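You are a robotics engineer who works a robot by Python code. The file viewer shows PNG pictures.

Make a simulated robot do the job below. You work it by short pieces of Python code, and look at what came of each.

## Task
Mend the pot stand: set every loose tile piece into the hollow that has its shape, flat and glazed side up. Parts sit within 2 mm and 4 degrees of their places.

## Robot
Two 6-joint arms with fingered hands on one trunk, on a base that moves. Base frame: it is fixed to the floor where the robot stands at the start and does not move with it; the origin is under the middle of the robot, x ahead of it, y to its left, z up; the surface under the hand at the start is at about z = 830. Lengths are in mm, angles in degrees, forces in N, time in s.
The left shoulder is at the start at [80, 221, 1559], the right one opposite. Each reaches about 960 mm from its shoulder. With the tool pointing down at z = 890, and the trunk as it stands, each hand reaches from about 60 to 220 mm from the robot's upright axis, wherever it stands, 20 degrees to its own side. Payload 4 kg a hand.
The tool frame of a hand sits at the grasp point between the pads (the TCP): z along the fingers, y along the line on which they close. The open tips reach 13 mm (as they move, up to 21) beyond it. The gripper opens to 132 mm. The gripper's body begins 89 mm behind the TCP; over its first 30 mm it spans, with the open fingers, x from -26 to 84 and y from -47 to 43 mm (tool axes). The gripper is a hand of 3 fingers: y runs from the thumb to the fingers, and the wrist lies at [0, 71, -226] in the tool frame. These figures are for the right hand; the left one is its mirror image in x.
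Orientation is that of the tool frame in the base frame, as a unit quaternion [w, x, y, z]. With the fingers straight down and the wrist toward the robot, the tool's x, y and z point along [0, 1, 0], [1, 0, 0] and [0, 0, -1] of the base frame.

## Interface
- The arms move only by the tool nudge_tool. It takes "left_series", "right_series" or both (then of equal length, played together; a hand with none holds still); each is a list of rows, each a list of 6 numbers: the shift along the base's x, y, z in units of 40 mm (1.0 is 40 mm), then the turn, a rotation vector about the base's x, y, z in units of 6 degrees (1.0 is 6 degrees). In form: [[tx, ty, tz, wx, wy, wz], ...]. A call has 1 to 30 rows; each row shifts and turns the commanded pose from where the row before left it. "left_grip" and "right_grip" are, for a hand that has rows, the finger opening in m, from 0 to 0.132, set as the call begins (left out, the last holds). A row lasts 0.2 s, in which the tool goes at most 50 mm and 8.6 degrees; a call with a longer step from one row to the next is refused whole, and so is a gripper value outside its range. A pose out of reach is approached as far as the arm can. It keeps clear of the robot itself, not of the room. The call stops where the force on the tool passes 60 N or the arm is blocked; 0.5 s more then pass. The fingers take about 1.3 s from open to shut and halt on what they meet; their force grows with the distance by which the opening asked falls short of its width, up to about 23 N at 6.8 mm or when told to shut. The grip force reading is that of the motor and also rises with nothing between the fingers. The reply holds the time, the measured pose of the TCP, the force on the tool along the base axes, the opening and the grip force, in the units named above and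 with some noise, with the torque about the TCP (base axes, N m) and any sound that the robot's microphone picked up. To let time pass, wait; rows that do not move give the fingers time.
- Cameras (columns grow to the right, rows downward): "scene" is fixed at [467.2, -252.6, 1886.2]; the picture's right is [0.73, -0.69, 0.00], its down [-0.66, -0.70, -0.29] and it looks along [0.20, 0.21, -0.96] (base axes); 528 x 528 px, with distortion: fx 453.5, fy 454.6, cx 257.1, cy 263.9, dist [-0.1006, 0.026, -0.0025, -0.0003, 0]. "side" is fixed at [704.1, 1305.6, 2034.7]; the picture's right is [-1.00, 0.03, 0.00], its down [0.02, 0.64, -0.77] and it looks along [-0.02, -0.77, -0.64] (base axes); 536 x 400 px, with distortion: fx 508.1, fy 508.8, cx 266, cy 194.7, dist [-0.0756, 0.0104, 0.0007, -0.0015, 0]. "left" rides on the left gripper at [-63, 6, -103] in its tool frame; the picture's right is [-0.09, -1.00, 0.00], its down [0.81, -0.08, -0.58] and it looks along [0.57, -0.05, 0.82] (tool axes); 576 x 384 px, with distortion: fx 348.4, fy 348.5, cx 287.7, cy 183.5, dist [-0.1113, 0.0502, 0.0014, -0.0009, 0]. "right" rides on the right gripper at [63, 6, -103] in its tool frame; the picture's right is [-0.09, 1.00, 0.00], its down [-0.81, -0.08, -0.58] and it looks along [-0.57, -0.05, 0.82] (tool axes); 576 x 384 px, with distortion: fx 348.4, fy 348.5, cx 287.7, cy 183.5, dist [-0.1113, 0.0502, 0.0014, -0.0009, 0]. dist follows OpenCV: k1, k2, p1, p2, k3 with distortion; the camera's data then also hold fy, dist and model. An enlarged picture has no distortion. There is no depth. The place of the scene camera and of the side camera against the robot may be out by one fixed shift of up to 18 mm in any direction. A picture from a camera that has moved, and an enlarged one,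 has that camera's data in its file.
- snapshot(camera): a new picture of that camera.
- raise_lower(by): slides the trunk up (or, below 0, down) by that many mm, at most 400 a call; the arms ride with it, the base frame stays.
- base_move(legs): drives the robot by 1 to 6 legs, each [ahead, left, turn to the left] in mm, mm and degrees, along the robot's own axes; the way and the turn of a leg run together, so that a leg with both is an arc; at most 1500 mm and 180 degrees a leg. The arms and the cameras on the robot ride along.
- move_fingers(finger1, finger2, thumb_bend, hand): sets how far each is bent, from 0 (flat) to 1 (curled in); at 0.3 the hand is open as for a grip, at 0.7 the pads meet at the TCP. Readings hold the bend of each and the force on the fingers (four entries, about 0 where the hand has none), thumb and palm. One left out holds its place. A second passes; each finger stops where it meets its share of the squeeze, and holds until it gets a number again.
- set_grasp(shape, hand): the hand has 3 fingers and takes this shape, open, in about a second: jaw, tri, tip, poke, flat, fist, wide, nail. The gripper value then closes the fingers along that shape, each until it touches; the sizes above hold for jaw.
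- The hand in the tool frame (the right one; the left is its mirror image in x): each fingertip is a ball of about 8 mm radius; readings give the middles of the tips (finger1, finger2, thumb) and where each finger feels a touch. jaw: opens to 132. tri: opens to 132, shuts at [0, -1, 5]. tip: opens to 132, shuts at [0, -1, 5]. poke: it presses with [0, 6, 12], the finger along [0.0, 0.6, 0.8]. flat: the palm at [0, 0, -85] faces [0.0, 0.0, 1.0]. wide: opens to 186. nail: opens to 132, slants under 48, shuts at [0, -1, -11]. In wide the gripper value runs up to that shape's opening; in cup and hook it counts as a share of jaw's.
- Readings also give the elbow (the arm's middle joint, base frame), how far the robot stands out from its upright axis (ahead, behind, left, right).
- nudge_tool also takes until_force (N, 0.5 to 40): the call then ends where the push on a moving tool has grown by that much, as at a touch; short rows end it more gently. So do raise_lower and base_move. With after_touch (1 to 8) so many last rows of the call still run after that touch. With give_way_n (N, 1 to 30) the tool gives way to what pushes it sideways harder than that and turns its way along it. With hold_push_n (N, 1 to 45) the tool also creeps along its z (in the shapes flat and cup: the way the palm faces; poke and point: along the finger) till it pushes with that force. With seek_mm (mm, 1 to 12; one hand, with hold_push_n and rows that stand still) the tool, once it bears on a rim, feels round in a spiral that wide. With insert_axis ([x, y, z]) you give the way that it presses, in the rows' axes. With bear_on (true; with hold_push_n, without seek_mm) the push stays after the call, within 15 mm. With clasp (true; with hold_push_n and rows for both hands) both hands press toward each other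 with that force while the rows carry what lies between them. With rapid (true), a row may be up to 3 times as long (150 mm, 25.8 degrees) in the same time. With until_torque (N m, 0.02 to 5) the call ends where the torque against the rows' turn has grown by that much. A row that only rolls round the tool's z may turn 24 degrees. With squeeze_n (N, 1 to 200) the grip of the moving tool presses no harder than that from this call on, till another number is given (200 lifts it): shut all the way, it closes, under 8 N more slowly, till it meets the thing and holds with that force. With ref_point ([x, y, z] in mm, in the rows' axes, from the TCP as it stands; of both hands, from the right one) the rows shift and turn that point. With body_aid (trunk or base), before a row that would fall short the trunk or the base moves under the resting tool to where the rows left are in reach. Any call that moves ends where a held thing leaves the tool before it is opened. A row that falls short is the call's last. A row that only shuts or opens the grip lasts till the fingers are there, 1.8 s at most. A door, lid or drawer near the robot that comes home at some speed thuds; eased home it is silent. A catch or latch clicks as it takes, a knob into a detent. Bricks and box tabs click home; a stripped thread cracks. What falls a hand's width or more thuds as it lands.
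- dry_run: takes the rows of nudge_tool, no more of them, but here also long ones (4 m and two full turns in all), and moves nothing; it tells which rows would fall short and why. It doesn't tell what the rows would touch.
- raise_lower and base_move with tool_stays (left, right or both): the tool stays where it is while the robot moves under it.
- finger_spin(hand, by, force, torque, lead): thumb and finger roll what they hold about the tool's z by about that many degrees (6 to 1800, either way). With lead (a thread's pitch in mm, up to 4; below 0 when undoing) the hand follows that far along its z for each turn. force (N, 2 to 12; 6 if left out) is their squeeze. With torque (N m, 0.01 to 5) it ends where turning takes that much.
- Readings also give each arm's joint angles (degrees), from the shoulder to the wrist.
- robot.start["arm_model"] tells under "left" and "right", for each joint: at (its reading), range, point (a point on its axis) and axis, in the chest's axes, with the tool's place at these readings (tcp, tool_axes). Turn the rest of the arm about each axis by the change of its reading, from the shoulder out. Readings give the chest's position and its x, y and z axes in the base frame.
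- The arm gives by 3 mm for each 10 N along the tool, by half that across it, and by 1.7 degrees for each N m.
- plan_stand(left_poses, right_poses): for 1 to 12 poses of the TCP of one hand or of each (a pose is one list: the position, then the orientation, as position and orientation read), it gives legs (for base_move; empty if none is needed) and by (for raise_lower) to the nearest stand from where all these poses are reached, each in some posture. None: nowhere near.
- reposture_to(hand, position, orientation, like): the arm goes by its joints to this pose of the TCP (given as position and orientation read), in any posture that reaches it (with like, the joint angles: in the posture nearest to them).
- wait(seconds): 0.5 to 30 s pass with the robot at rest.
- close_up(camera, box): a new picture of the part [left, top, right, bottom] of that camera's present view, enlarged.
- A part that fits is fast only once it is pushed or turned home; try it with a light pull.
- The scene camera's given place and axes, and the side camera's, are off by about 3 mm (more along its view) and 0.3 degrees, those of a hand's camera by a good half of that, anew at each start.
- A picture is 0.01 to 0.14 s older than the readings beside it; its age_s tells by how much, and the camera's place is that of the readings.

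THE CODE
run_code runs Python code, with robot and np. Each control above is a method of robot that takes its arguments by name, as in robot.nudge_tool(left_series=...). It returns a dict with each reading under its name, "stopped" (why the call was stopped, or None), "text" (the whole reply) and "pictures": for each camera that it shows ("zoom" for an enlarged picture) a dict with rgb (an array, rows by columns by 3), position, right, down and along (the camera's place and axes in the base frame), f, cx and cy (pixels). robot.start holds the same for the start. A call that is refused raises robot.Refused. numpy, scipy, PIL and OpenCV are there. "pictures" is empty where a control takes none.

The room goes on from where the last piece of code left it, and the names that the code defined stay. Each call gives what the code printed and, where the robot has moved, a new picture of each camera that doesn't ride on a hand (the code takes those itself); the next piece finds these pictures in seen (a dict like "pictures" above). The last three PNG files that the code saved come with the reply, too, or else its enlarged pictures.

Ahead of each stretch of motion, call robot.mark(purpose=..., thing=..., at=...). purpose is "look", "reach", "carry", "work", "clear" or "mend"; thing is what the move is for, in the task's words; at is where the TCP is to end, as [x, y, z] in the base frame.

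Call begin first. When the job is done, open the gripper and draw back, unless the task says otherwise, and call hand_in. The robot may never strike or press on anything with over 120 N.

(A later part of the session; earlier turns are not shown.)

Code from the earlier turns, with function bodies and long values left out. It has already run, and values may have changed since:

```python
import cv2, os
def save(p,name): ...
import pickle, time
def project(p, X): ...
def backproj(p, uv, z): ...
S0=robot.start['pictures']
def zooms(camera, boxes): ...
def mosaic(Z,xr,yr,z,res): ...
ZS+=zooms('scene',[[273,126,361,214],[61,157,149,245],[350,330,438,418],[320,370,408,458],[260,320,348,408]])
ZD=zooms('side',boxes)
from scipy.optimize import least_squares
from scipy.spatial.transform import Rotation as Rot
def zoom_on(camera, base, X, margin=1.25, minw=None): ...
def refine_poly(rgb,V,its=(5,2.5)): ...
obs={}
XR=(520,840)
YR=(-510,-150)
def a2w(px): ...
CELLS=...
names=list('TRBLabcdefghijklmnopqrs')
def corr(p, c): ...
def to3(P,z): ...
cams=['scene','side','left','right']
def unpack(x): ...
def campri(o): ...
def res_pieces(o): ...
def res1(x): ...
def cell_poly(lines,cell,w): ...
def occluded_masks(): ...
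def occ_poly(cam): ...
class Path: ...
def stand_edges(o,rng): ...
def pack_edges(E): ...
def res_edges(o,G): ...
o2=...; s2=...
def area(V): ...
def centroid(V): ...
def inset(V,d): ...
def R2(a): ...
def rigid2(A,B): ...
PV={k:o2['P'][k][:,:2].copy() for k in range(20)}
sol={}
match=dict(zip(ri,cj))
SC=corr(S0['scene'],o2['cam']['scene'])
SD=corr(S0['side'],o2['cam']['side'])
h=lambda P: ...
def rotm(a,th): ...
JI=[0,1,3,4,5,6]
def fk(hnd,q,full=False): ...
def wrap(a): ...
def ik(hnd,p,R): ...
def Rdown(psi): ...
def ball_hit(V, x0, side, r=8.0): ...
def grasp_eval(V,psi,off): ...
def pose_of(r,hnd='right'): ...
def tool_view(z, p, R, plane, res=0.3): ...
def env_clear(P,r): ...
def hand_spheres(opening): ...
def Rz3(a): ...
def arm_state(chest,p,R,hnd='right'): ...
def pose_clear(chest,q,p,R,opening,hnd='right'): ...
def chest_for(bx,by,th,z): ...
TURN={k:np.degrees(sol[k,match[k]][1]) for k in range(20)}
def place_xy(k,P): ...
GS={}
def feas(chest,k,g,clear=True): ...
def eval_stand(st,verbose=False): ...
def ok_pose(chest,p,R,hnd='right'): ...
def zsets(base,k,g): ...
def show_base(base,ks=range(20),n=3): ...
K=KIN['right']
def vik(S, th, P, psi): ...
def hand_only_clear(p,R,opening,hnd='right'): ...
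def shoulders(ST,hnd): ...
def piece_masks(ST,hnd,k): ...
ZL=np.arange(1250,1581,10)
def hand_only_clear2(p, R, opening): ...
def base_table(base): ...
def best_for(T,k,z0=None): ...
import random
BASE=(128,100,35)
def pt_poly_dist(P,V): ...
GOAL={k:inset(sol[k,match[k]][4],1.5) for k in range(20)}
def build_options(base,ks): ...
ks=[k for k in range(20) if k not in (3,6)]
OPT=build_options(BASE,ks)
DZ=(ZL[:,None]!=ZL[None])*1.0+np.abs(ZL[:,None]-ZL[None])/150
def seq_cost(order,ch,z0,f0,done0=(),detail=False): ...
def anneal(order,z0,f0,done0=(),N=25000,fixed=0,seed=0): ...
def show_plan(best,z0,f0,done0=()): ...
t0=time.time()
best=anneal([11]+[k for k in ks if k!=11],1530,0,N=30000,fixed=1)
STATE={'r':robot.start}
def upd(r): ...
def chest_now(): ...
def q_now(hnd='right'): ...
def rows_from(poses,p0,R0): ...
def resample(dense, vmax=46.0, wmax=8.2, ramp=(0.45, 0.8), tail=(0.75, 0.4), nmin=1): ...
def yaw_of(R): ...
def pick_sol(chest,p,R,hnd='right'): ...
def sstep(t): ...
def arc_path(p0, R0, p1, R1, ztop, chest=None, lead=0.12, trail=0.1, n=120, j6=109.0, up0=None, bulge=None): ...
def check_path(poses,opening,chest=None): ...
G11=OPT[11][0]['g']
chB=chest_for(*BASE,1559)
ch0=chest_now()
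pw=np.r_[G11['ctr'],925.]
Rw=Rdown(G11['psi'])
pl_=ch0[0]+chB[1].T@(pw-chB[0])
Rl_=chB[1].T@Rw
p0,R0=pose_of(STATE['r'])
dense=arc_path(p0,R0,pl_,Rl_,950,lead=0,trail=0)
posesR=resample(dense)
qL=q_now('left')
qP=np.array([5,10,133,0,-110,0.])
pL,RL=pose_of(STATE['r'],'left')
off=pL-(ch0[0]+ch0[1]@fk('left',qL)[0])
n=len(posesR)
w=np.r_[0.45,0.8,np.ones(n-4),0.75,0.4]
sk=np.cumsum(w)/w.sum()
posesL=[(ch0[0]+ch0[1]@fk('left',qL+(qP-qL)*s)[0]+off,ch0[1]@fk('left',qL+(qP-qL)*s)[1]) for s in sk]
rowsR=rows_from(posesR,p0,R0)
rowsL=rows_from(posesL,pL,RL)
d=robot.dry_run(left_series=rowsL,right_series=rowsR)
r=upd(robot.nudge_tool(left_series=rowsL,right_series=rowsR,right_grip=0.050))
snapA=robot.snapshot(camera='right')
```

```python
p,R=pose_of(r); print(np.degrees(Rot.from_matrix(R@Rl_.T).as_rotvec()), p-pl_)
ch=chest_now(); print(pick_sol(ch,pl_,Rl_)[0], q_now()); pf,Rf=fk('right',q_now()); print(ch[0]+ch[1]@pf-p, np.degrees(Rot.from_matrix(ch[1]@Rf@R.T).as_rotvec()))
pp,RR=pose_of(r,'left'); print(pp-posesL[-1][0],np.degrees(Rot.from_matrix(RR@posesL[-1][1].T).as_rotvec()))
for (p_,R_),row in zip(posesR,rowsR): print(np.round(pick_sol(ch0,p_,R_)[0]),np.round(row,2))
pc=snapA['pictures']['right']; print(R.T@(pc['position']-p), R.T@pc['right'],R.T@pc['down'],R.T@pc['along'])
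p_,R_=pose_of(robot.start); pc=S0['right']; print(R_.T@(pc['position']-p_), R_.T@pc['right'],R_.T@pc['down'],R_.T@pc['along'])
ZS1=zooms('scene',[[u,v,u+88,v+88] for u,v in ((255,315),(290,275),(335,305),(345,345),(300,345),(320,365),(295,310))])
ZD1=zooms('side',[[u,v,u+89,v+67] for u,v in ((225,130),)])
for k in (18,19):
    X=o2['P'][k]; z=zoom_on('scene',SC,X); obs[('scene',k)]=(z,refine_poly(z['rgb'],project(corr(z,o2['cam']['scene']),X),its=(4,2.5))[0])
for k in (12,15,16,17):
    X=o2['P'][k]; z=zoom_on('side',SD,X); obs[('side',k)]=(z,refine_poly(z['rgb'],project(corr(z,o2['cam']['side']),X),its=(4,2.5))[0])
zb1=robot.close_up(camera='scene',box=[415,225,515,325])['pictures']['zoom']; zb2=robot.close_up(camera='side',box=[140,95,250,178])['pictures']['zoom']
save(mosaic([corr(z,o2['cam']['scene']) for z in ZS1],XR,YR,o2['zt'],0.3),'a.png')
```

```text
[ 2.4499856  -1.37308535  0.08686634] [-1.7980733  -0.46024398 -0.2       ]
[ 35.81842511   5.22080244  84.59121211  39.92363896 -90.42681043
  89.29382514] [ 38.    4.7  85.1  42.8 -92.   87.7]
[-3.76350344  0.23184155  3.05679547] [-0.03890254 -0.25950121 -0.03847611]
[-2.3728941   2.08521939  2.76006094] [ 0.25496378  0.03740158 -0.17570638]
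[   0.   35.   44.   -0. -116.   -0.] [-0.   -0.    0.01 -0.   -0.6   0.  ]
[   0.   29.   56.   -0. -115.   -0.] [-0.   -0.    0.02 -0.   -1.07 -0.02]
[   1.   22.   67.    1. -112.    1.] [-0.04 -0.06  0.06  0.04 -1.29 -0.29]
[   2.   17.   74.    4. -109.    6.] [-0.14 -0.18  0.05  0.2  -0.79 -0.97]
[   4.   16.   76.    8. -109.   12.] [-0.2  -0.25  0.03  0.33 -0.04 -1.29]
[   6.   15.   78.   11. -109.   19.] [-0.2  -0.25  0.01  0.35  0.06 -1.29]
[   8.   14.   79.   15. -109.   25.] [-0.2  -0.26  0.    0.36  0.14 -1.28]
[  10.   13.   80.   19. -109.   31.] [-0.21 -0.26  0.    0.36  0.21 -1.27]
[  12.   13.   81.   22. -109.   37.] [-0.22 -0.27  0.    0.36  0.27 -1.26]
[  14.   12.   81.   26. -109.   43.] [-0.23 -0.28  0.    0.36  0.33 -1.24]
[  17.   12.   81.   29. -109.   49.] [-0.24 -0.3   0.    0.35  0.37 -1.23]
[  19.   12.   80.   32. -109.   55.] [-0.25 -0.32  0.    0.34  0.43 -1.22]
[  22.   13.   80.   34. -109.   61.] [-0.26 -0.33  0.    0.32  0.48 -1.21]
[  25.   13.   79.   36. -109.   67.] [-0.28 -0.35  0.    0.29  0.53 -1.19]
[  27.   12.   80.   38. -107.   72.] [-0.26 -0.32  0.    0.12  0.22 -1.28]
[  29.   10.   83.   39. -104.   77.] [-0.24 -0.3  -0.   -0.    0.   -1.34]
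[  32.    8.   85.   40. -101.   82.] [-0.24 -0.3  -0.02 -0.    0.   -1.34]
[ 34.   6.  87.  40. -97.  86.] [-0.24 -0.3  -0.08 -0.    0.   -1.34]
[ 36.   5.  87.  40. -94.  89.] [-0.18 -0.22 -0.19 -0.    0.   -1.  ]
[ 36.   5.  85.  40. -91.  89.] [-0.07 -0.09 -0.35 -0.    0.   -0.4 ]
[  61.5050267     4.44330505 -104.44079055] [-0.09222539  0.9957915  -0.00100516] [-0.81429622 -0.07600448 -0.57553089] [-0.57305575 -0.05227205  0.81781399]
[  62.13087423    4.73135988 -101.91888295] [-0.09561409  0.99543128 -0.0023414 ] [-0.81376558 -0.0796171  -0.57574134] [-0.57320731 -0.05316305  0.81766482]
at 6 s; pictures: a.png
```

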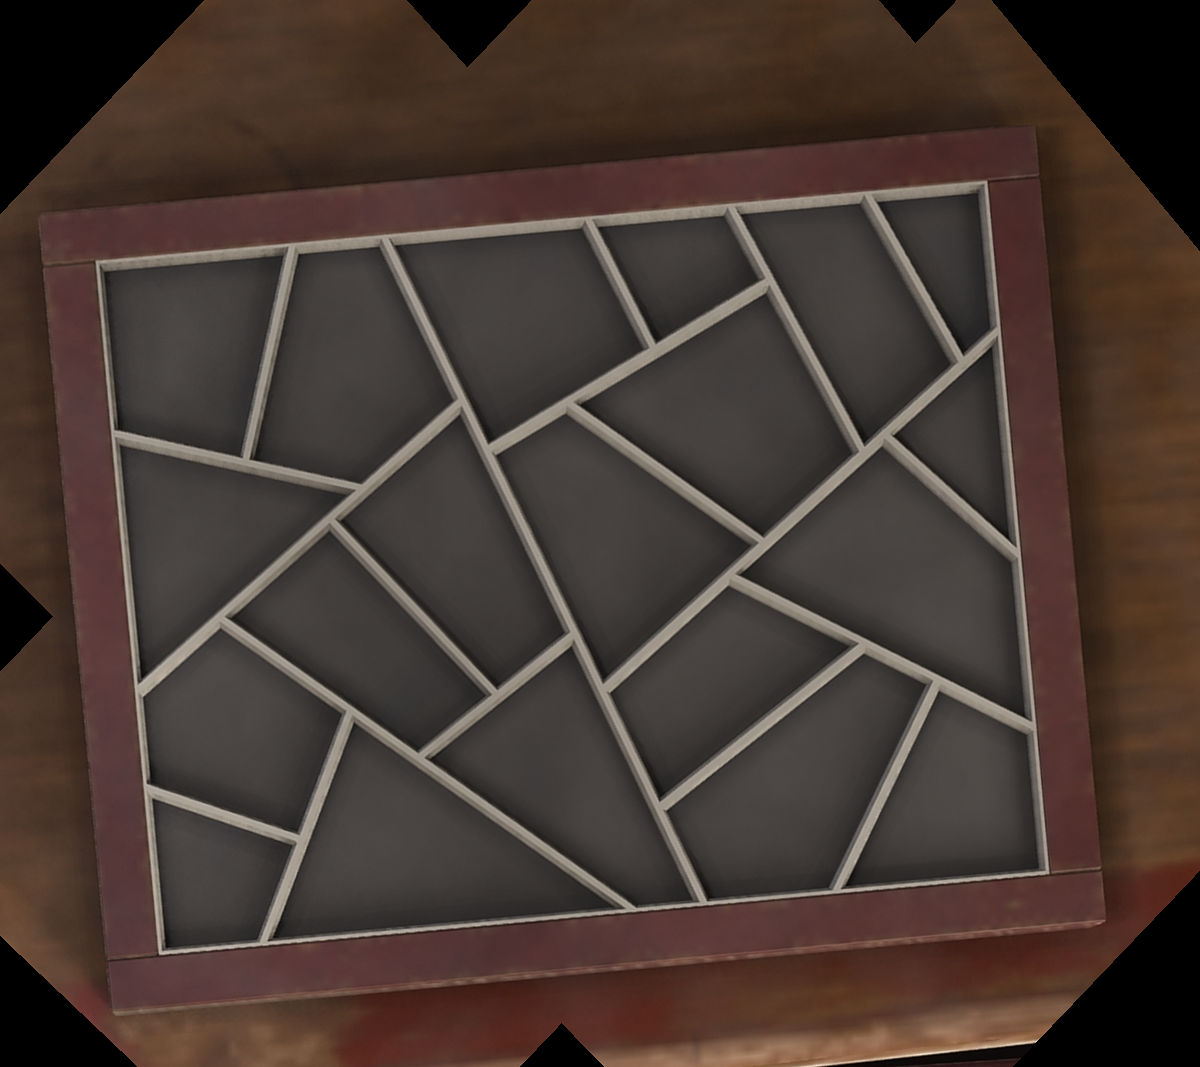

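```python
d=robot.dry_run(right_series=[[0,0,0,0,0,0]]); print(d['text'], [k for k in d])
p,R=pose_of(r); print(np.round(p+np.array(r['right_fingertips'])@R.T,1)); print(np.round(pl_+np.array(r['right_fingertips'])@Rl_.T,1))
for i in range(3):
    s_=robot.snapshot(camera='right')['pictures']['right']; print(s_['position'],s_['along'],s_['age_s'])
print(snapA['pictures']['right']['position'],snapA['pictures']['right']['along'])
```

```text
every row is in reach
right fingertips at the last pose, as now bent (base frame): [[443.0, -441.0, 918.0], [423.0, -427.0, 918.0], [472.0, -379.0, 922.0]] ['stopped', 'text', 'every row is in reach', 'right fingertips at the last pose, as now bent (base frame)', 'pictures']
[[ 442.7 -441.1  918. ]
 [ 423.5 -427.   918.1]
 [ 471.4 -379.4  922.1]]
[[ 444.3 -440.9  919.9]
 [ 425.1 -426.7  919.8]
 [ 473.2 -379.1  920.7]]
[ 497.4 -450.3 1028.4] [-0.4205  0.4057 -0.8115] 0.027
[ 497.4 -450.3 1028.4] [-0.4205  0.4057 -0.8115] 0.027
[ 497.4 -450.3 1028.4] [-0.4205  0.4057 -0.8115] 0.027
[ 497.4 -450.3 1028.4] [-0.4205  0.4057 -0.8115]
at 6 s; pictures: scene, side
```

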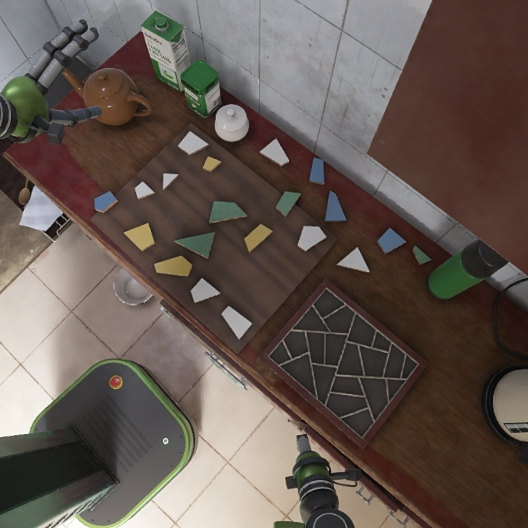

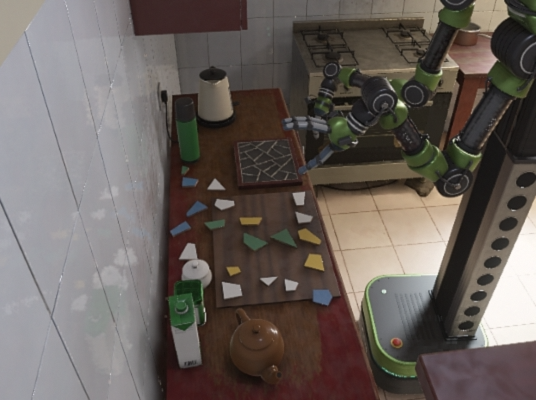

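```python
c,s=np.cos(np.radians(35)),np.sin(np.radians(35)); dx,dy=BASE[0]-0.6,BASE[1]-0.8
r=upd(robot.base_move(legs=[[0,0,35.2],[float(c*dx+s*dy),float(-s*dx+c*dy),0]])); print(r['text'])
pB=robot.snapshot(camera='right')['pictures']['right']; save(pB,'a.png'); rB=r
p,R=pose_of(r); print(R.T@(pB['position']-p), R.T@pB['right'],R.T@pB['down'],R.T@pB['along'])
```

```text
t: 9.3
left_position: [468.6, 679.1, 1310.7]
left_orientation: [0.245, 0.336, 0.731, 0.541]
left_force: [-0.8, 0.1, -0.3]
left_wrist_torque: [0.02, 0.03, 0.03]
left_gripper_width: 132.0
left_finger_force: 0.0
left_shape: jaw
left_bend: [0.3, 0.3, 0.3]
left_finger forces: [0.1, 0.1, 0.0, 0.1, 0.0, 0.0]
left_fingertips: [[-11.7, 72.9, 4.7], [12.2, 73.4, 4.9], [-0.1, -75.0, 4.1]]
left_joint angles: [5.2, 9.9, 0.0, 133.3, -0.2, -110.1, -0.3]
left_elbow: [140.0, 391.6, 1194.3]
right_position: [732.3, 36.1, 924.2]
right_orientation: [-0.024, 1.0, 0.008, -0.002]
right_force: [0.5, 0.1, 0.5]
right_wrist_torque: [-0.01, -0.01, 0.01]
right_gripper_width: 49.9
right_finger_force: 0.0
right_shape: jaw
right_bend: [0.55, 0.55, 0.55]
right_finger forces: [0.1, 0.2, 0.0, 0.1, 0.0, 0.0]
right_fingertips: [[11.9, 33.6, 4.9], [-11.9, 33.0, 5.0], [0.1, -33.6, 4.1]]
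right_joint angles: [38.0, 4.8, 0.0, 84.9, 42.8, -92.0, 87.7]
right_elbow: [391.7, -37.5, 1188.7]
trunk travel left (down, up): [-811.0, 29.0]
robot x, y, heading: [124.9, 100.4, 35.8]
stands out: [652.0, 290.0, 298.0, 541.0]
chest position: [132.1, 104.3, 1558.9]
chest axes: [[0.8118, 0.5839, -0.0034], [-0.5839, 0.8118, 0.0005], [0.003, 0.0016, 1.0]]
[  62.47944724    4.62699382 -103.96840675] [-0.09334345  0.99571662 -0.00115951] [-0.81291848 -0.07685077 -0.57734274] [-0.57495905 -0.05297726  0.81646717]
at 9 s; pictures: scene, side, a.png
```

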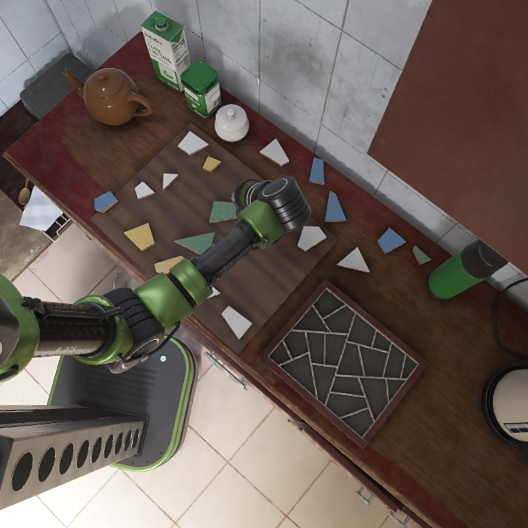

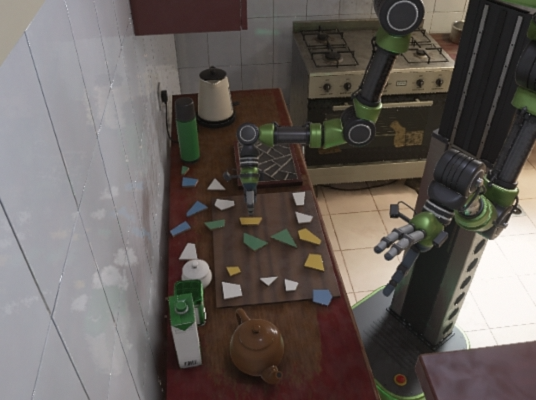

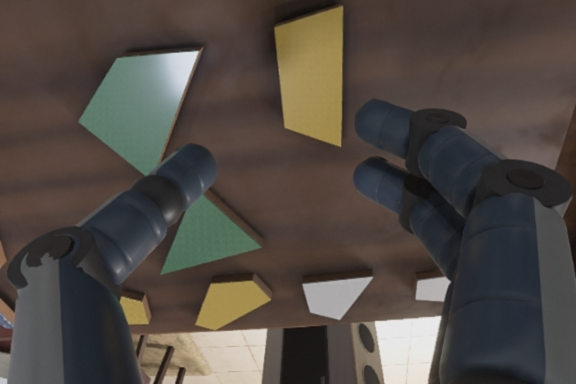

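```python
ZS_old,ZD_old=ZS,ZD
_occ=occ_poly
def occ_poly(cam): return _occ(cam) if cam=='right' else []
ZS,ZD=ZS1,ZD1*3
x=s2.x.copy()
for rng in (1.0,0.8):
    o=unpack(x); G=pack_edges(stand_edges(o,rng))
    def res3(x):
        o=unpack(x); r_=campri(o)+res_pieces(o); e=res_edges(o,G); L=o['lines']
        for k in names: r_+=list((L[k]-o2['lines'][k])*[10,0.1])
        r_+=[np.sin(L['T'][0]-L['B'][0])*2e4,np.cos(L['T'][0]-L['R'][0])*2e4,np.cos(L['T'][0]-L['L'][0])*2e4]
        return np.concatenate([r_,e['scene']/0.4,e['side']/0.8,e['right']/0.6])
    s3=least_squares(res3,x,loss='soft_l1',max_nfev=10); x=s3.x; o3=unpack(x); e=res_edges(o3,G)
    print({c:(len(v),round(float(np.median(np.abs(v))),3)) for c,v in e.items()},{k:round(float(o3[k]),2) for k in ('zt','zf','w','zb','zc')})
for c in cams:
    Rm=np.stack([S0[c]['right'],S0[c]['down'],S0[c]['along']],1); print(c,np.round(Rm@o3['cam'][c][:3],2),np.round(np.degrees(o3['cam'][c][3:]),3))
for k in 'TRBL': print(k,round(np.degrees(o3['lines'][k][0]),2),round(o3['lines'][k][1],2))
HV=[cell_poly(o3['lines'],c,o3['w']) for c in CELLS]
def edge_gaps(P,H):
    # rigid fit of the piece into the hollow with one even gap
    E=np.roll(H,-1,0)-H; N=np.sign(area(H))*np.c_[-E[:,1],E[:,0]]/np.linalg.norm(E,axis=1)[:,None]
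    th,t,_=rigid2(P,inset(H,1.5)); c=P.mean(0); c2=R2(th)@c+t
    def f(v):
        Q=(P-c)@R2(v[0]).T+v[1:3]; return np.r_[((Q-H)*N).sum(1),((np.roll(Q,-1,0)-H)*N).sum(1)]-v[3]
    s_=least_squares(f,[th,*c2,1.5]); return s_.x[3],np.abs(s_.fun).max()
for k in range(20):
    if k==13: continue
    H=HV[match[k]]; sh=np.argmin(np.linalg.norm(H-sol[k,match[k]][4][0],axis=1)); H=np.roll(H,-sh,0)
    print(k,np.round(edge_gaps(o3['P'][k][:,:2],H),2),end='; ')
p0,R0=pose_of(STATE['r'])
hov=np.r_[G11['ctr']+centroid(o3['P'][11][:,:2])-centroid(PV[11]),871.]
def line_path(p0,R0,p1,R1,n=30):
    rv=Rot.from_matrix(R1@R0.T).as_rotvec()
    return [(p0+(p1-p0)*t,Rot.from_rotvec(rv*t).as_matrix()@R0) for t in np.linspace(0,1,n)]
poses=resample(line_path(p0,R0,hov,Rdown(-90)),vmax=25); print(len(poses))
r=upd(robot.nudge_tool(right_series=rows_from(poses,p0,R0))); 
def brief(r):
    p,R=pose_of(r); e=np.degrees(Rot.from_matrix(R@Rdown(yaw_of(R)).T).as_rotvec())
    print('t',r['t'],'stop',r['stopped'],'p',p,'yaw %.1f tilt'%yaw_of(R),np.round(e[:2],1),'F',r['right_force'],'w',r['right_gripper_width'],'gf',r['right_finger_force'],'ff',r['right_finger forces'],'tips',r['right_fingertips'],'q',np.round(q_now()),'chest',r['chest position'], [ (k,v) for k,v in r.items() if 'sound' in k or 'touch' in k])
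brief(r); print(hov)
pC=robot.snapshot(camera='right')['pictures']['right']; rC=r
zC=robot.close_up(camera='right',box=[150,20,450,220])['pictures']['zoom']; save(pC,'a.png'); save(cv2.resize(zC['rgb'],None,fx=2,fy=2,interpolation=cv2.INTER_CUBIC),'b.png')
```

```text
{'scene': (1177, 0.059), 'side': (3081, 0.096), 'right': (849, 0.12)} {'zt': 850.35, 'zf': 844.87, 'w': 2.36, 'zb': 846.28, 'zc': 838.14}
{'scene': (1165, 0.055), 'side': (3072, 0.089), 'right': (831, 0.122)} {'zt': 850.35, 'zf': 844.86, 'w': 2.37, 'zb': 846.28, 'zc': 838.14}
scene [  3.16   0.47 -16.03] [0.186 0.022 0.22 ]
side [  5.34  -1.76 -11.05] [ 0.01  -0.068 -0.135]
left [-1.67 -2.87 -0.17] [-0.082  0.277 -0.014]
right [ 1.43  2.4  -0.3 ] [ 0.099 -0.25  -0.11 ]
T 5.21 104.47
R -84.79 126.15
B -174.79 103.99
L -84.79 -142.16
0 [1.29 0.21]; 1 [1.4  0.13]; 2 [1.44 0.12]; 3 [1.58 0.14]; 4 [1.54 0.16]; 5 [1.36 0.13]; 6 [1.45 0.32]; 7 [1.64 0.1 ]; 8 [1.38 0.35]; 9 [1.38 0.06]; 10 [1.55 0.11]; 11 [1.42 0.24]; 12 [1.72 0.22]; 14 [1.51 0.07]; 15 [1.71 0.31]; 16 [1.44 0.14]; 17 [1.6  0.24]; 18 [1.55 0.01]; 19 [1.51 0.2 ]; 4
t 10.7 stop None p [731.5  25.6 872. ] yaw -90.0 tilt [0.1 0. ] F [0.5, 0.0, 0.2] w 49.9 gf 0.0 ff [0.0, 0.0, 0.1, 0.0, 0.1, 0.0] tips [[11.9, 33.6, 4.9], [-11.9, 33.0, 5.0], [0.1, -33.6, 4.1]] q [ 38.   6.  75.  40. -84.  82.] chest [130.8, 103.1, 1557.9] []
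[732.97010554  25.96610361 871.        ]
at 11 s; pictures: scene, side, a.png, b.png
```

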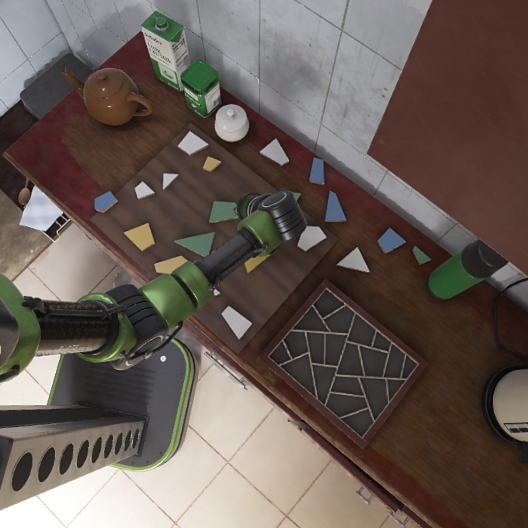

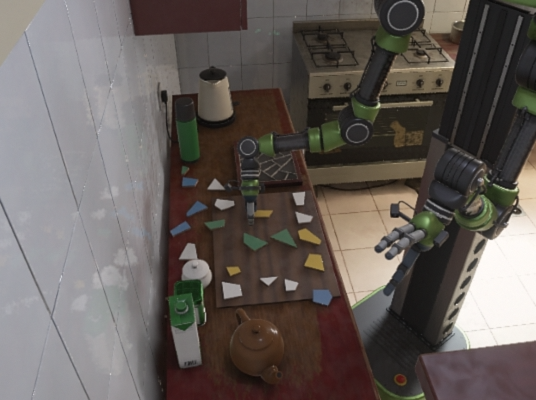

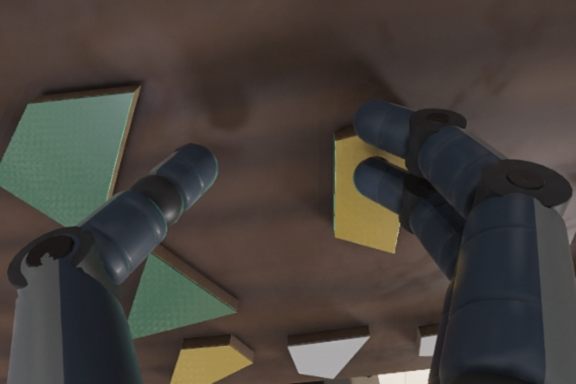

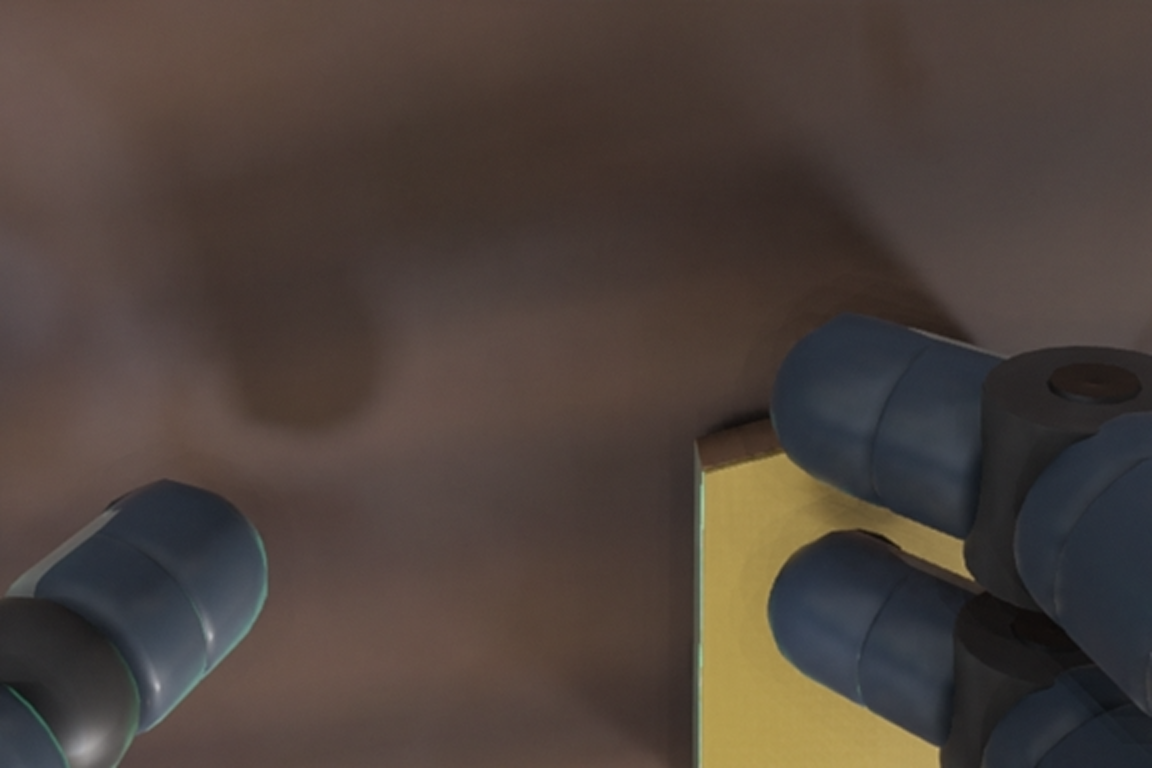

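```python
ZT,ZF,RW=o3['zt'],o3['zf'],o3['w']; TH=9.0
HOL={}; SH={}; GC={}; POSE={}
for k in range(20):
    H=HV[match[k]]; sh=np.argmin(np.linalg.norm(H-sol[k,match[k]][4][0],axis=1)); HOL[k]=np.roll(H,-sh,0)
    V=inset(HOL[k],1.5); GC[k]=centroid(V); SH[k]=V-GC[k]
    X=o3['P'][k]; A_=to3(SH[k],0); Rr_,_=Rot.align_vectors(X-X.mean(0),A_-A_.mean(0)); POSE[k]=(X.mean(0)-Rr_.apply(A_.mean(0)),Rr_.as_matrix())
def verts(k,pose=None,dz=0):
    t,R=pose or POSE[k]; return to3(SH[k],dz)@R.T+t
def camR(p):
    Rm=np.stack([p['right'],p['down'],p['along']],1); u,s,vt=np.linalg.svd(Rm); return u@vt
def with_pose(p,t,R):
    q=dict(p); q['position']=t; q['right'],q['down'],q['along']=R[:,0],R[:,1],R[:,2]; return q
MOUNT_T=np.array([62.0,4.6,-103.4]); u,s,vt=np.linalg.svd(np.array([[-0.0937,0.9957,-0.0015],[-0.8137,-0.0775,-0.5762],[-0.5738,-0.0528,0.8173]]).T); MOUNT_R=u@vt
def finger_mask(p,tips,grow=1.0):
    # p: hand picture; the mask is drawn in the tool frame
    q=with_pose(p,MOUNT_T,MOUNT_R); H,W=p['rgb'].shape[:2]; m=np.zeros((H,W),np.uint8)
    for i,t in enumerate(np.array(tips)):
        s=1 if i<2 else -1; y=abs(t[1]); sl=np.clip((58-y)/58,-0.3,1)
        ch=[(t,8.6),(t+[0,s*sl*13,-15],9.6),(np.array([t[0],s*(0.60*y+18),t[2]-40]),11.5),(np.array([t[0],s*27,-88]),12)]
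        for (a,ra),(b,rb) in zip(ch[:-1],ch[1:]):
            for u in np.linspace(0,1,9):
                c=a+(b-a)*u; rr=ra+(rb-ra)*u+grow; v=c-MOUNT_T; D=np.linalg.norm(v); v/=D
                e1=np.cross(v,[0,1,0]); e1/=np.linalg.norm(e1); e2=np.cross(v,e1); an=np.linspace(0,2*np.pi,20)[:,None]
                P=c+rr*D/np.sqrt(D*D-rr*rr)*(np.cos(an)*e1+np.sin(an)*e2)
                if ((P-MOUNT_T)@MOUNT_R[:,2]).min()<10: continue
                cv2.fillConvexPoly(m,np.round(np.clip(project(q,P),-3000,3000)).astype(np.int32),1)
    return m
def scan(img,uv,n,t,r):
    # colour profiles across edges: uv,n,t (m,2); r px
    ts=np.arange(-r-2,r+2.01,0.25); prof=0
    for o in (-1.2,0,1.2):
        P=uv[:,None]+o*t[:,None]+ts[None,:,None]*n[:,None]
        prof=prof+cv2.remap(img,P[...,0].astype(np.float32),P[...,1].astype(np.float32),cv2.INTER_LINEAR,borderMode=cv2.BORDER_REPLICATE)/3
    return ts,prof
GLZ=0.8
COL={k:'w' for k in (0,2,8,9,16,17,18,19)}; COL.update({k:'y' for k in (1,11,14,15)}); COL.update({k:'b' for k in (3,4,5,13)}); COL.update({k:'g' for k in (6,7,10,12)})
def likeness(prof,col):
    R_,G_,B_=prof[...,0],prof[...,1],prof[...,2]
    return {'w':B_*1.0,'y':G_*1.3-B_*0.5,'b':B_*1.2-R_*0.6,'g':G_*1.6-R_*1.0}[col]
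def piece_edge_obs(p,k,pose,rng,mask=None,step=2.0,bottom=False):
    img=p['rgb'].astype(np.float32); H,W=img.shape[:2]; t,R=pose; V=SH[k]; sg=np.sign(area(V)); out=[]
    cam=R.T@(p['position']-t); pxmm=p['f']/np.linalg.norm(cam)
    for i in range(len(V)):
        a,b=V[i],V[(i+1)%len(V)]; L=np.linalg.norm(b-a); d=(b-a)/L; nn=sg*np.array([d[1],-d[0]])
        facing=nn@(cam[:2]-a)>0; ss=np.arange(2.0,L-1.9,step)
        for lev in ([-GLZ]+([-TH] if bottom else []) if facing else [0.]):
            Pl=to3(a+ss[:,None]*d,lev); X=Pl@R.T+t
            if ((X-p['position'])@p['along']).min()<20: continue
            uv=project(p,X); tt=project(p,X+R@np.r_[d,0]*0.5)-uv; tt/=np.linalg.norm(tt,axis=1)[:,None]; n=np.c_[tt[:,1],-tt[:,0]]
            n*=np.sign(((project(p,X+R@np.r_[nn,0]*0.5)-uv)*n).sum(1))[:,None]
            r_=max(rng*pxmm,1.5); ok=(uv[:,0]>3)&(uv[:,0]<W-4)&(uv[:,1]>3)&(uv[:,1]<H-4)
            if not ok.any(): continue
            ts,prof=scan(img,uv,n,tt,r_); lk=likeness(prof,COL[k]) if lev>-2 else prof[...,0]*1.2-prof[...,2]*0.6
            g=lk[:,:-8]-lk[:,8:]; tg=ts[4:-4]; j=g.argmax(1)
            for m in np.where(ok)[0]:
                jj=j[m]
                if g[m,jj]<12 or jj<2 or jj>len(tg)-3: continue
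                lo=max(jj-5,0); hi=min(jj+6,len(tg)); w=np.clip(g[m,lo:hi]-0.6*g[m,jj],0,None); e=uv[m]+n[m]*(w@tg[lo:hi]/w.sum())
                if mask is not None and any(mask[int(np.clip(round(z_[1]),0,H-1)),int(np.clip(round(z_[0]),0,W-1))] for z_ in (e,e+2*n[m],e-2*n[m],uv[m])): continue
                out.append((Pl[m],e,n[m],i,lev))
    return out
def fit_piece(p,k,pose,dof='flat',rngs=(5,2,1),mask=None,prior=None,bottom=False):
    t0,R0=pose
    def mk(v):
        if dof=='flat': v=np.array([v[0],v[1],0,0,0,v[2]])
        elif dof=='level': v=np.array([v[0],v[1],v[2],0,0,v[3]])
        return t0+v[:3],Rot.from_rotvec(np.radians(v[3:])).as_matrix()@R0
    v=np.zeros({'flat':3,'level':4,'full':6}[dof]); info=None
    for rng in rngs:
        ob=piece_edge_obs(p,k,mk(v),rng,mask,bottom=bottom and rng<1.6)
        if len(ob)<8: return mk(v),dict(n=len(ob),rms=9,edges=0,ob=ob)
        Pl=np.array([o[0] for o in ob]); e=np.array([o[1] for o in ob]); n=np.array([o[2] for o in ob]); mm=np.linalg.norm(t0-p['position'])/p['f']
        def f(v):
            t,R=mk(v); return np.r_[((project(p,Pl@R.T+t)-e)*n).sum(1)*mm/0.1,v/(30 if prior is None else np.array(prior))]
        s_=least_squares(f,v,loss='soft_l1' if rng>1.6 else 'cauchy',f_scale=1.5); v=s_.x; res=f(v)[:len(ob)]*0.1
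    good=np.abs(res)<0.3; ei=np.array([o[3] for o in ob])
    return mk(v),dict(n=int(good.sum()),nall=len(ob),rms=round(float(np.sqrt(np.mean(res[good]**2))),3) if good.any() else 9,edges=[int((good&(ei==i)).sum()) for i in range(len(SH[k]))],ob=ob,res=res)
def draw(p,items,scale=2,mask=None):
    im=cv2.resize(p['rgb'],None,fx=scale,fy=scale,interpolation=cv2.INTER_CUBIC); im=np.clip(255*(im/255.)**0.8,0,255).astype(np.uint8)
    if mask is not None:
        cs,_=cv2.findContours(cv2.resize(mask,None,fx=scale,fy=scale,interpolation=cv2.INTER_NEAREST),cv2.RETR_LIST,cv2.CHAIN_APPROX_SIMPLE); cv2.drawContours(im,cs,-1,(255,0,255),1)
    for X,col in items:
        X=np.vstack([X[i]+(X[(i+1)%len(X)]-X[i])*np.linspace(0,1,6)[:-1,None] for i in range(len(X))])
        d=X-p['position']; zz=d@p['along']
        if zz.min()<20 or (np.hypot(d@p['right'],d@p['down'])/zz).max()>1.5: continue
        cv2.polylines(im,[np.round((project(p,X)*scale+(scale-1)/2)*16).astype(np.int32)],True,col,1,cv2.LINE_AA,4)
    return im
HC=o3['cam']['right'].copy()
def pyaw(R): return np.degrees(np.arctan2(R[1,0],R[0,0]))
ims=[]
for pic,rr in ((pB,rB),(pC,rC)):
    q=corr(pic,HC); m=finger_mask(pic,rr['right_fingertips']); it=[]
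    for k in (10,11,12,15,16,17):
        ps=POSE[k]
        if k==11 and pic is pC:
            X=backproj(q,[[333,236],[395,252]],o3['zb']); print(X, verts(11))
            ps=(ps[0]+np.r_[X.mean(0)[:2]-verts(11)[2:4].mean(0)[:2],0],ps[1])
        ps2,info=fit_piece(q,k,ps,'flat',mask=m); print(k,np.round(ps2[0]-POSE[k][0],2),round(wrap(pyaw(ps2[1])-pyaw(POSE[k][1])),2),{a:b for a,b in info.items() if a not in('ob','res')}); it.append((verts(k,ps2),(255,0,0)))
        if k==11: new11=ps2
    ims.append(draw(q,it,2,m))
save(ims[0],'a.png'); save(ims[1],'b.png')
```

```text
10 [1.48 3.53 0.  ] 0.02 {'n': 96, 'nall': 102, 'rms': 0.112, 'edges': [24, 21, 28, 23]}
11 [2.19 2.17 0.  ] -0.08 {'n': 79, 'nall': 95, 'rms': 0.086, 'edges': [16, 37, 0, 26]}
12 [0.4  3.38 0.  ] 0.29 {'n': 56, 'nall': 56, 'rms': 0.049, 'edges': [29, 27, 0]}
15 [-0.42  3.23  0.  ] -0.1 {'n': 85, 'nall': 90, 'rms': 0.142, 'edges': [17, 11, 36, 4, 17]}
16 [-0.    2.42  0.  ] 0.18 {'n': 76, 'nall': 88, 'rms': 0.111, 'edges': [27, 30, 13, 6]}
17 [0. 0. 0.] 0.0 {'n': 0, 'rms': 9, 'edges': 0}
10 [2.44 2.72 0.  ] -0.67 {'n': 40, 'nall': 87, 'rms': 0.172, 'edges': [11, 16, 13, 0]}
[[672.25262403   7.61179964 846.27882086]
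 [657.25124222 -25.41279474 846.27882086]] [[761.63166367  42.79586794 846.27882086]
 [769.62487624   9.10444294 846.27882086]
 [692.93685694   9.81110715 846.27882086]
 [707.18093986  42.21550874 846.27882086]]
11 [-35.82 -35.69   0.  ] -2.33 {'n': 43, 'nall': 44, 'rms': 0.111, 'edges': [5, 0, 13, 25]}
12 [0.31 2.89 0.  ] 0.4 {'n': 22, 'nall': 26, 'rms': 0.06, 'edges': [10, 12, 0]}
15 [-0.66  2.46  0.  ] -0.16 {'n': 40, 'nall': 42, 'rms': 0.126, 'edges': [7, 13, 20, 0, 0]}
16 [-0.45  1.48  0.  ] 0.19 {'n': 80, 'nall': 88, 'rms': 0.116, 'edges': [27, 30, 13, 10]}
17 [0. 0. 0.] 0.0 {'n': 0, 'rms': 9, 'edges': 0}
at 11 s; pictures: a.png, b.png
```

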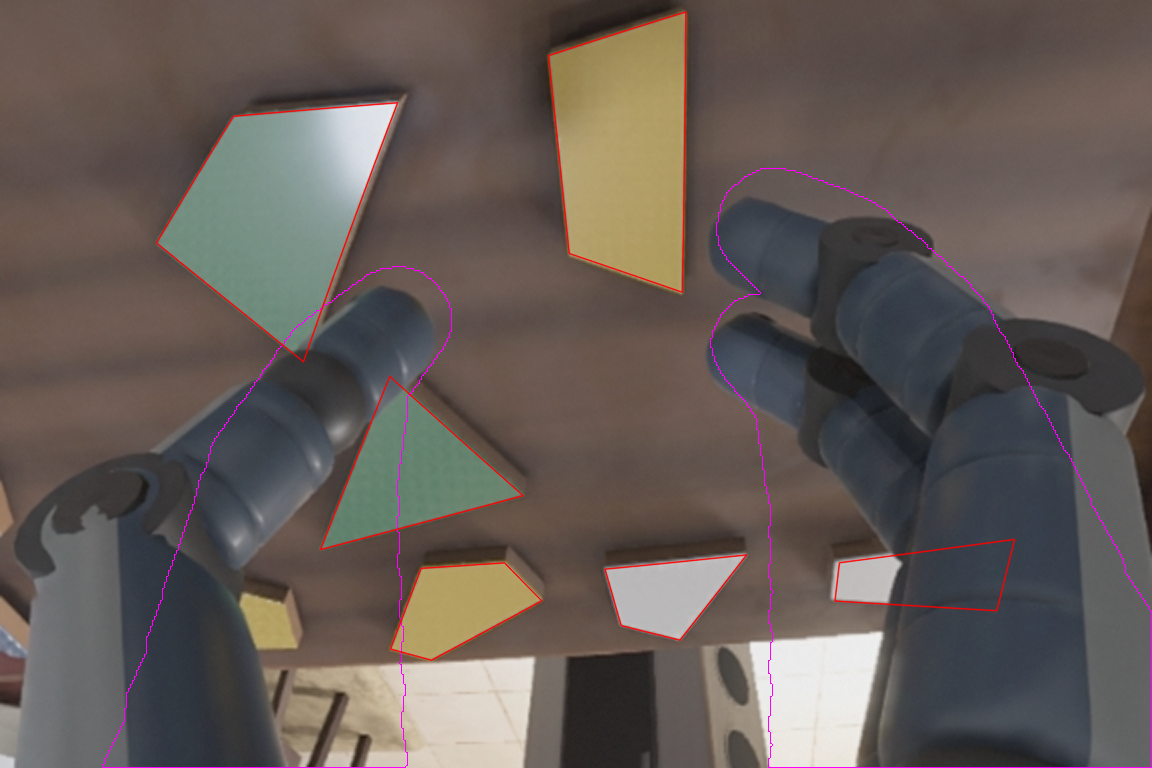

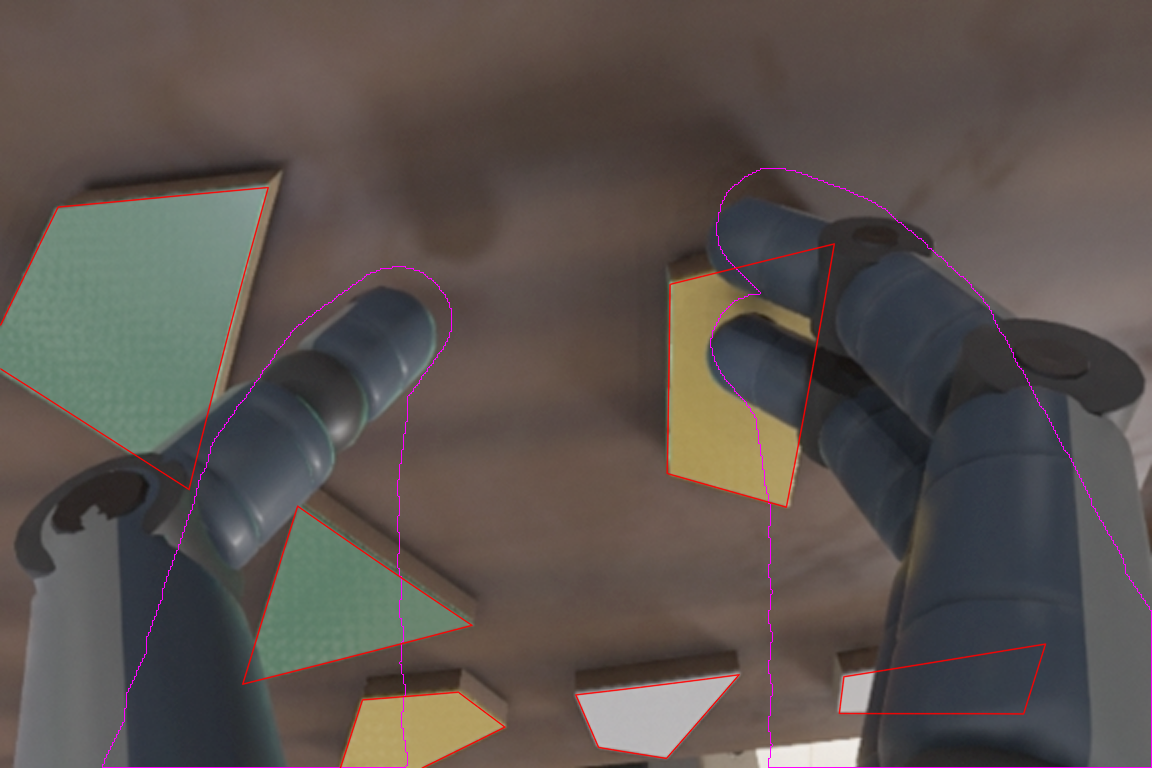

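```python
def finger_chain(t,i):
    s=1 if i<2 else -1; B=np.array([25.,-90]) if i<2 else np.array([30.,-88]); L1,L2=(61.6,45.9) if i<2 else (58.5,45.)
    d=np.array([s*t[1],t[2]])-B; D=min(np.linalg.norm(d),L1+L2-0.3); b=np.arccos((D*D-L1*L1-L2*L2)/(2*L1*L2))
    a=np.arctan2(d[0],d[1])+np.arctan2(L2*np.sin(b),L1+L2*np.cos(b)); J2=B+L1*np.array([np.sin(a),np.cos(a)]); T_=np.array([s*t[1],t[2]])
    u=(T_-J2)/np.linalg.norm(T_-J2); J3=J2+u*28+np.array([u[1],-u[0]])*b*2.5
    f=lambda P: np.array([t[0],s*P[0],P[1]])
    return [(f(T_),8.0),(f(J3),9.3),(f(J2),11.0),(f(B),11.5)]
def tool_cam(p): return corr(with_pose(p,MOUNT_T,MOUNT_R),HC)
def finger_mask(p,tips,grow=1.0):
    q=tool_cam(p); H,W=p['rgb'].shape[:2]; m=np.zeros((H,W),np.uint8); C_=q['position']
    for i,t in enumerate(np.array(tips)):
        ch=finger_chain(t,i)
        for (a,ra),(b,rb) in zip(ch[:-1],ch[1:]):
            for u in np.linspace(0,1,9):
                c=a+(b-a)*u; rr=ra+(rb-ra)*u+grow; v=c-C_; D=np.linalg.norm(v); v/=D
                e1=np.cross(v,[0,1,0]); e1/=np.linalg.norm(e1); e2=np.cross(v,e1); an=np.linspace(0,2*np.pi,20)[:,None]
                P=c+rr*D/np.sqrt(D*D-rr*rr)*(np.cos(an)*e1+np.sin(an)*e2)
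                if ((P-C_)@q['along']).min()<10: continue
                cv2.fillConvexPoly(m,np.round(np.clip(project(q,P),-3000,3000)).astype(np.int32),1)
    return m
def fit_cam_pieces(q,ks,mask,rngs=(6,2,1)):
    v=np.zeros(6); sc=np.array([1,1,1,np.pi/180,np.pi/180,np.pi/180])
    for rng in rngs:
        qq=corr(q,v*sc); X=[];e=[];n=[]
        for k in ks:
            for o in piece_edge_obs(qq,k,POSE[k],rng,mask): X.append(POSE[k][1]@o[0]+POSE[k][0]); e.append(o[1]); n.append(o[2])
        X,e,n=map(np.array,(X,e,n)); mm=np.linalg.norm(X-q['position'],axis=1)/q['f']
        f=lambda v: np.r_[((project(corr(q,v*sc),X)-e)*n).sum(1)*mm/0.15,v/np.array([10,10,10,2,2,2])]
        s_=least_squares(f,v,loss='soft_l1'); v=s_.x
    return corr(q,v*sc),len(X),np.median(np.abs(f(v)))*0.15
CAL=[(S0['right'],corr(S0['right'],o3['cam']['right']),pose_of(robot.start))]
for pic,rr,ks in ((pB,rB,(10,11,12,15,16,17)),(pC,rC,(10,12,15,16,17))):
    qe,n_,md=fit_cam_pieces(corr(pic,HC),ks,finger_mask(pic,rr['right_fingertips'],2.5)); CAL.append((pic,qe,pose_of(rr)))
    print(n_,md,np.round(camR(pic).T@(qe['position']-pic['position']),2),np.round(np.degrees(Rot.from_matrix(camR(pic).T@camR(qe)).as_rotvec()),2))
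print(np.round(o3['cam']['right'][:3],2),np.round(np.degrees(o3['cam']['right'][3:]),2))
def solve_cal(CAL,verbose=True):
    # v: mount fix (6), model->robot shift (3) and turn (3) about the middle of the work
    PC=np.array([700,-100,845.])
    def f(v):
        out=[]; Rw=Rot.from_rotvec(np.radians(v[9:12])).as_matrix()
        for pic,qe,_ in CAL:
            g=corr(pic,np.r_[v[:3],np.radians(v[3:6])]); Re=Rw@camR(qe); te=Rw@(qe['position']-PC)+PC+v[6:9]
            out+=list((te+Re[:,2]*140-g['position']-g['along']*140)/0.5); out+=list(np.degrees(Rot.from_matrix(camR(g).T@Re).as_rotvec())/0.2)
        return np.r_[out,v[:3]/1.8,v[3:6]/0.25,v[6:9]/2,v[9:]/np.array([0.1,0.1,0.25])]
    s_=least_squares(f,np.zeros(12),loss='soft_l1')
    if verbose: print('cal',np.round(s_.x,2)); print(np.round(s_.fun[:6*len(CAL)].reshape(-1,6)*[.5,.5,.5,.2,.2,.2],2))
    return s_.x
v=solve_cal(CAL); HC=np.r_[v[:3],np.radians(v[3:6])]
print('camera in tool',tool_cam(pC)['position'])
save(draw(zC,[],2,finger_mask(zC,rC['right_fingertips'],0)),'a.png'); save(draw(S0['right'],[],2,finger_mask(S0['right'],robot.start['right_fingertips'],0)),'b.png')
```

```text
494 0.14275494441843725 [ 3.04 -1.53  1.08] [ 0.1  -0.07 -0.04]
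286 0.13816730481516093 [ 2.5  -1.23  1.72] [ 0.06 -0.13 -0.1 ]
[ 1.2  -2.23 -1.2 ] [ 0.1  -0.25 -0.11]
cal [ 2.81 -1.94 -0.55  0.13 -0.09 -0.13  1.84 -0.34  0.74  0.06 -0.06  0.07]
[[-0.02  0.17  0.89  0.03 -0.07 -0.01]
 [ 0.23 -0.54 -0.15  0.02  0.01 -0.01]
 [-0.32  0.25 -0.46 -0.02 -0.05 -0.07]]
camera in tool [  63.63250117    7.57659818 -102.73992565]
at 11 s; pictures: a.png, b.png
```

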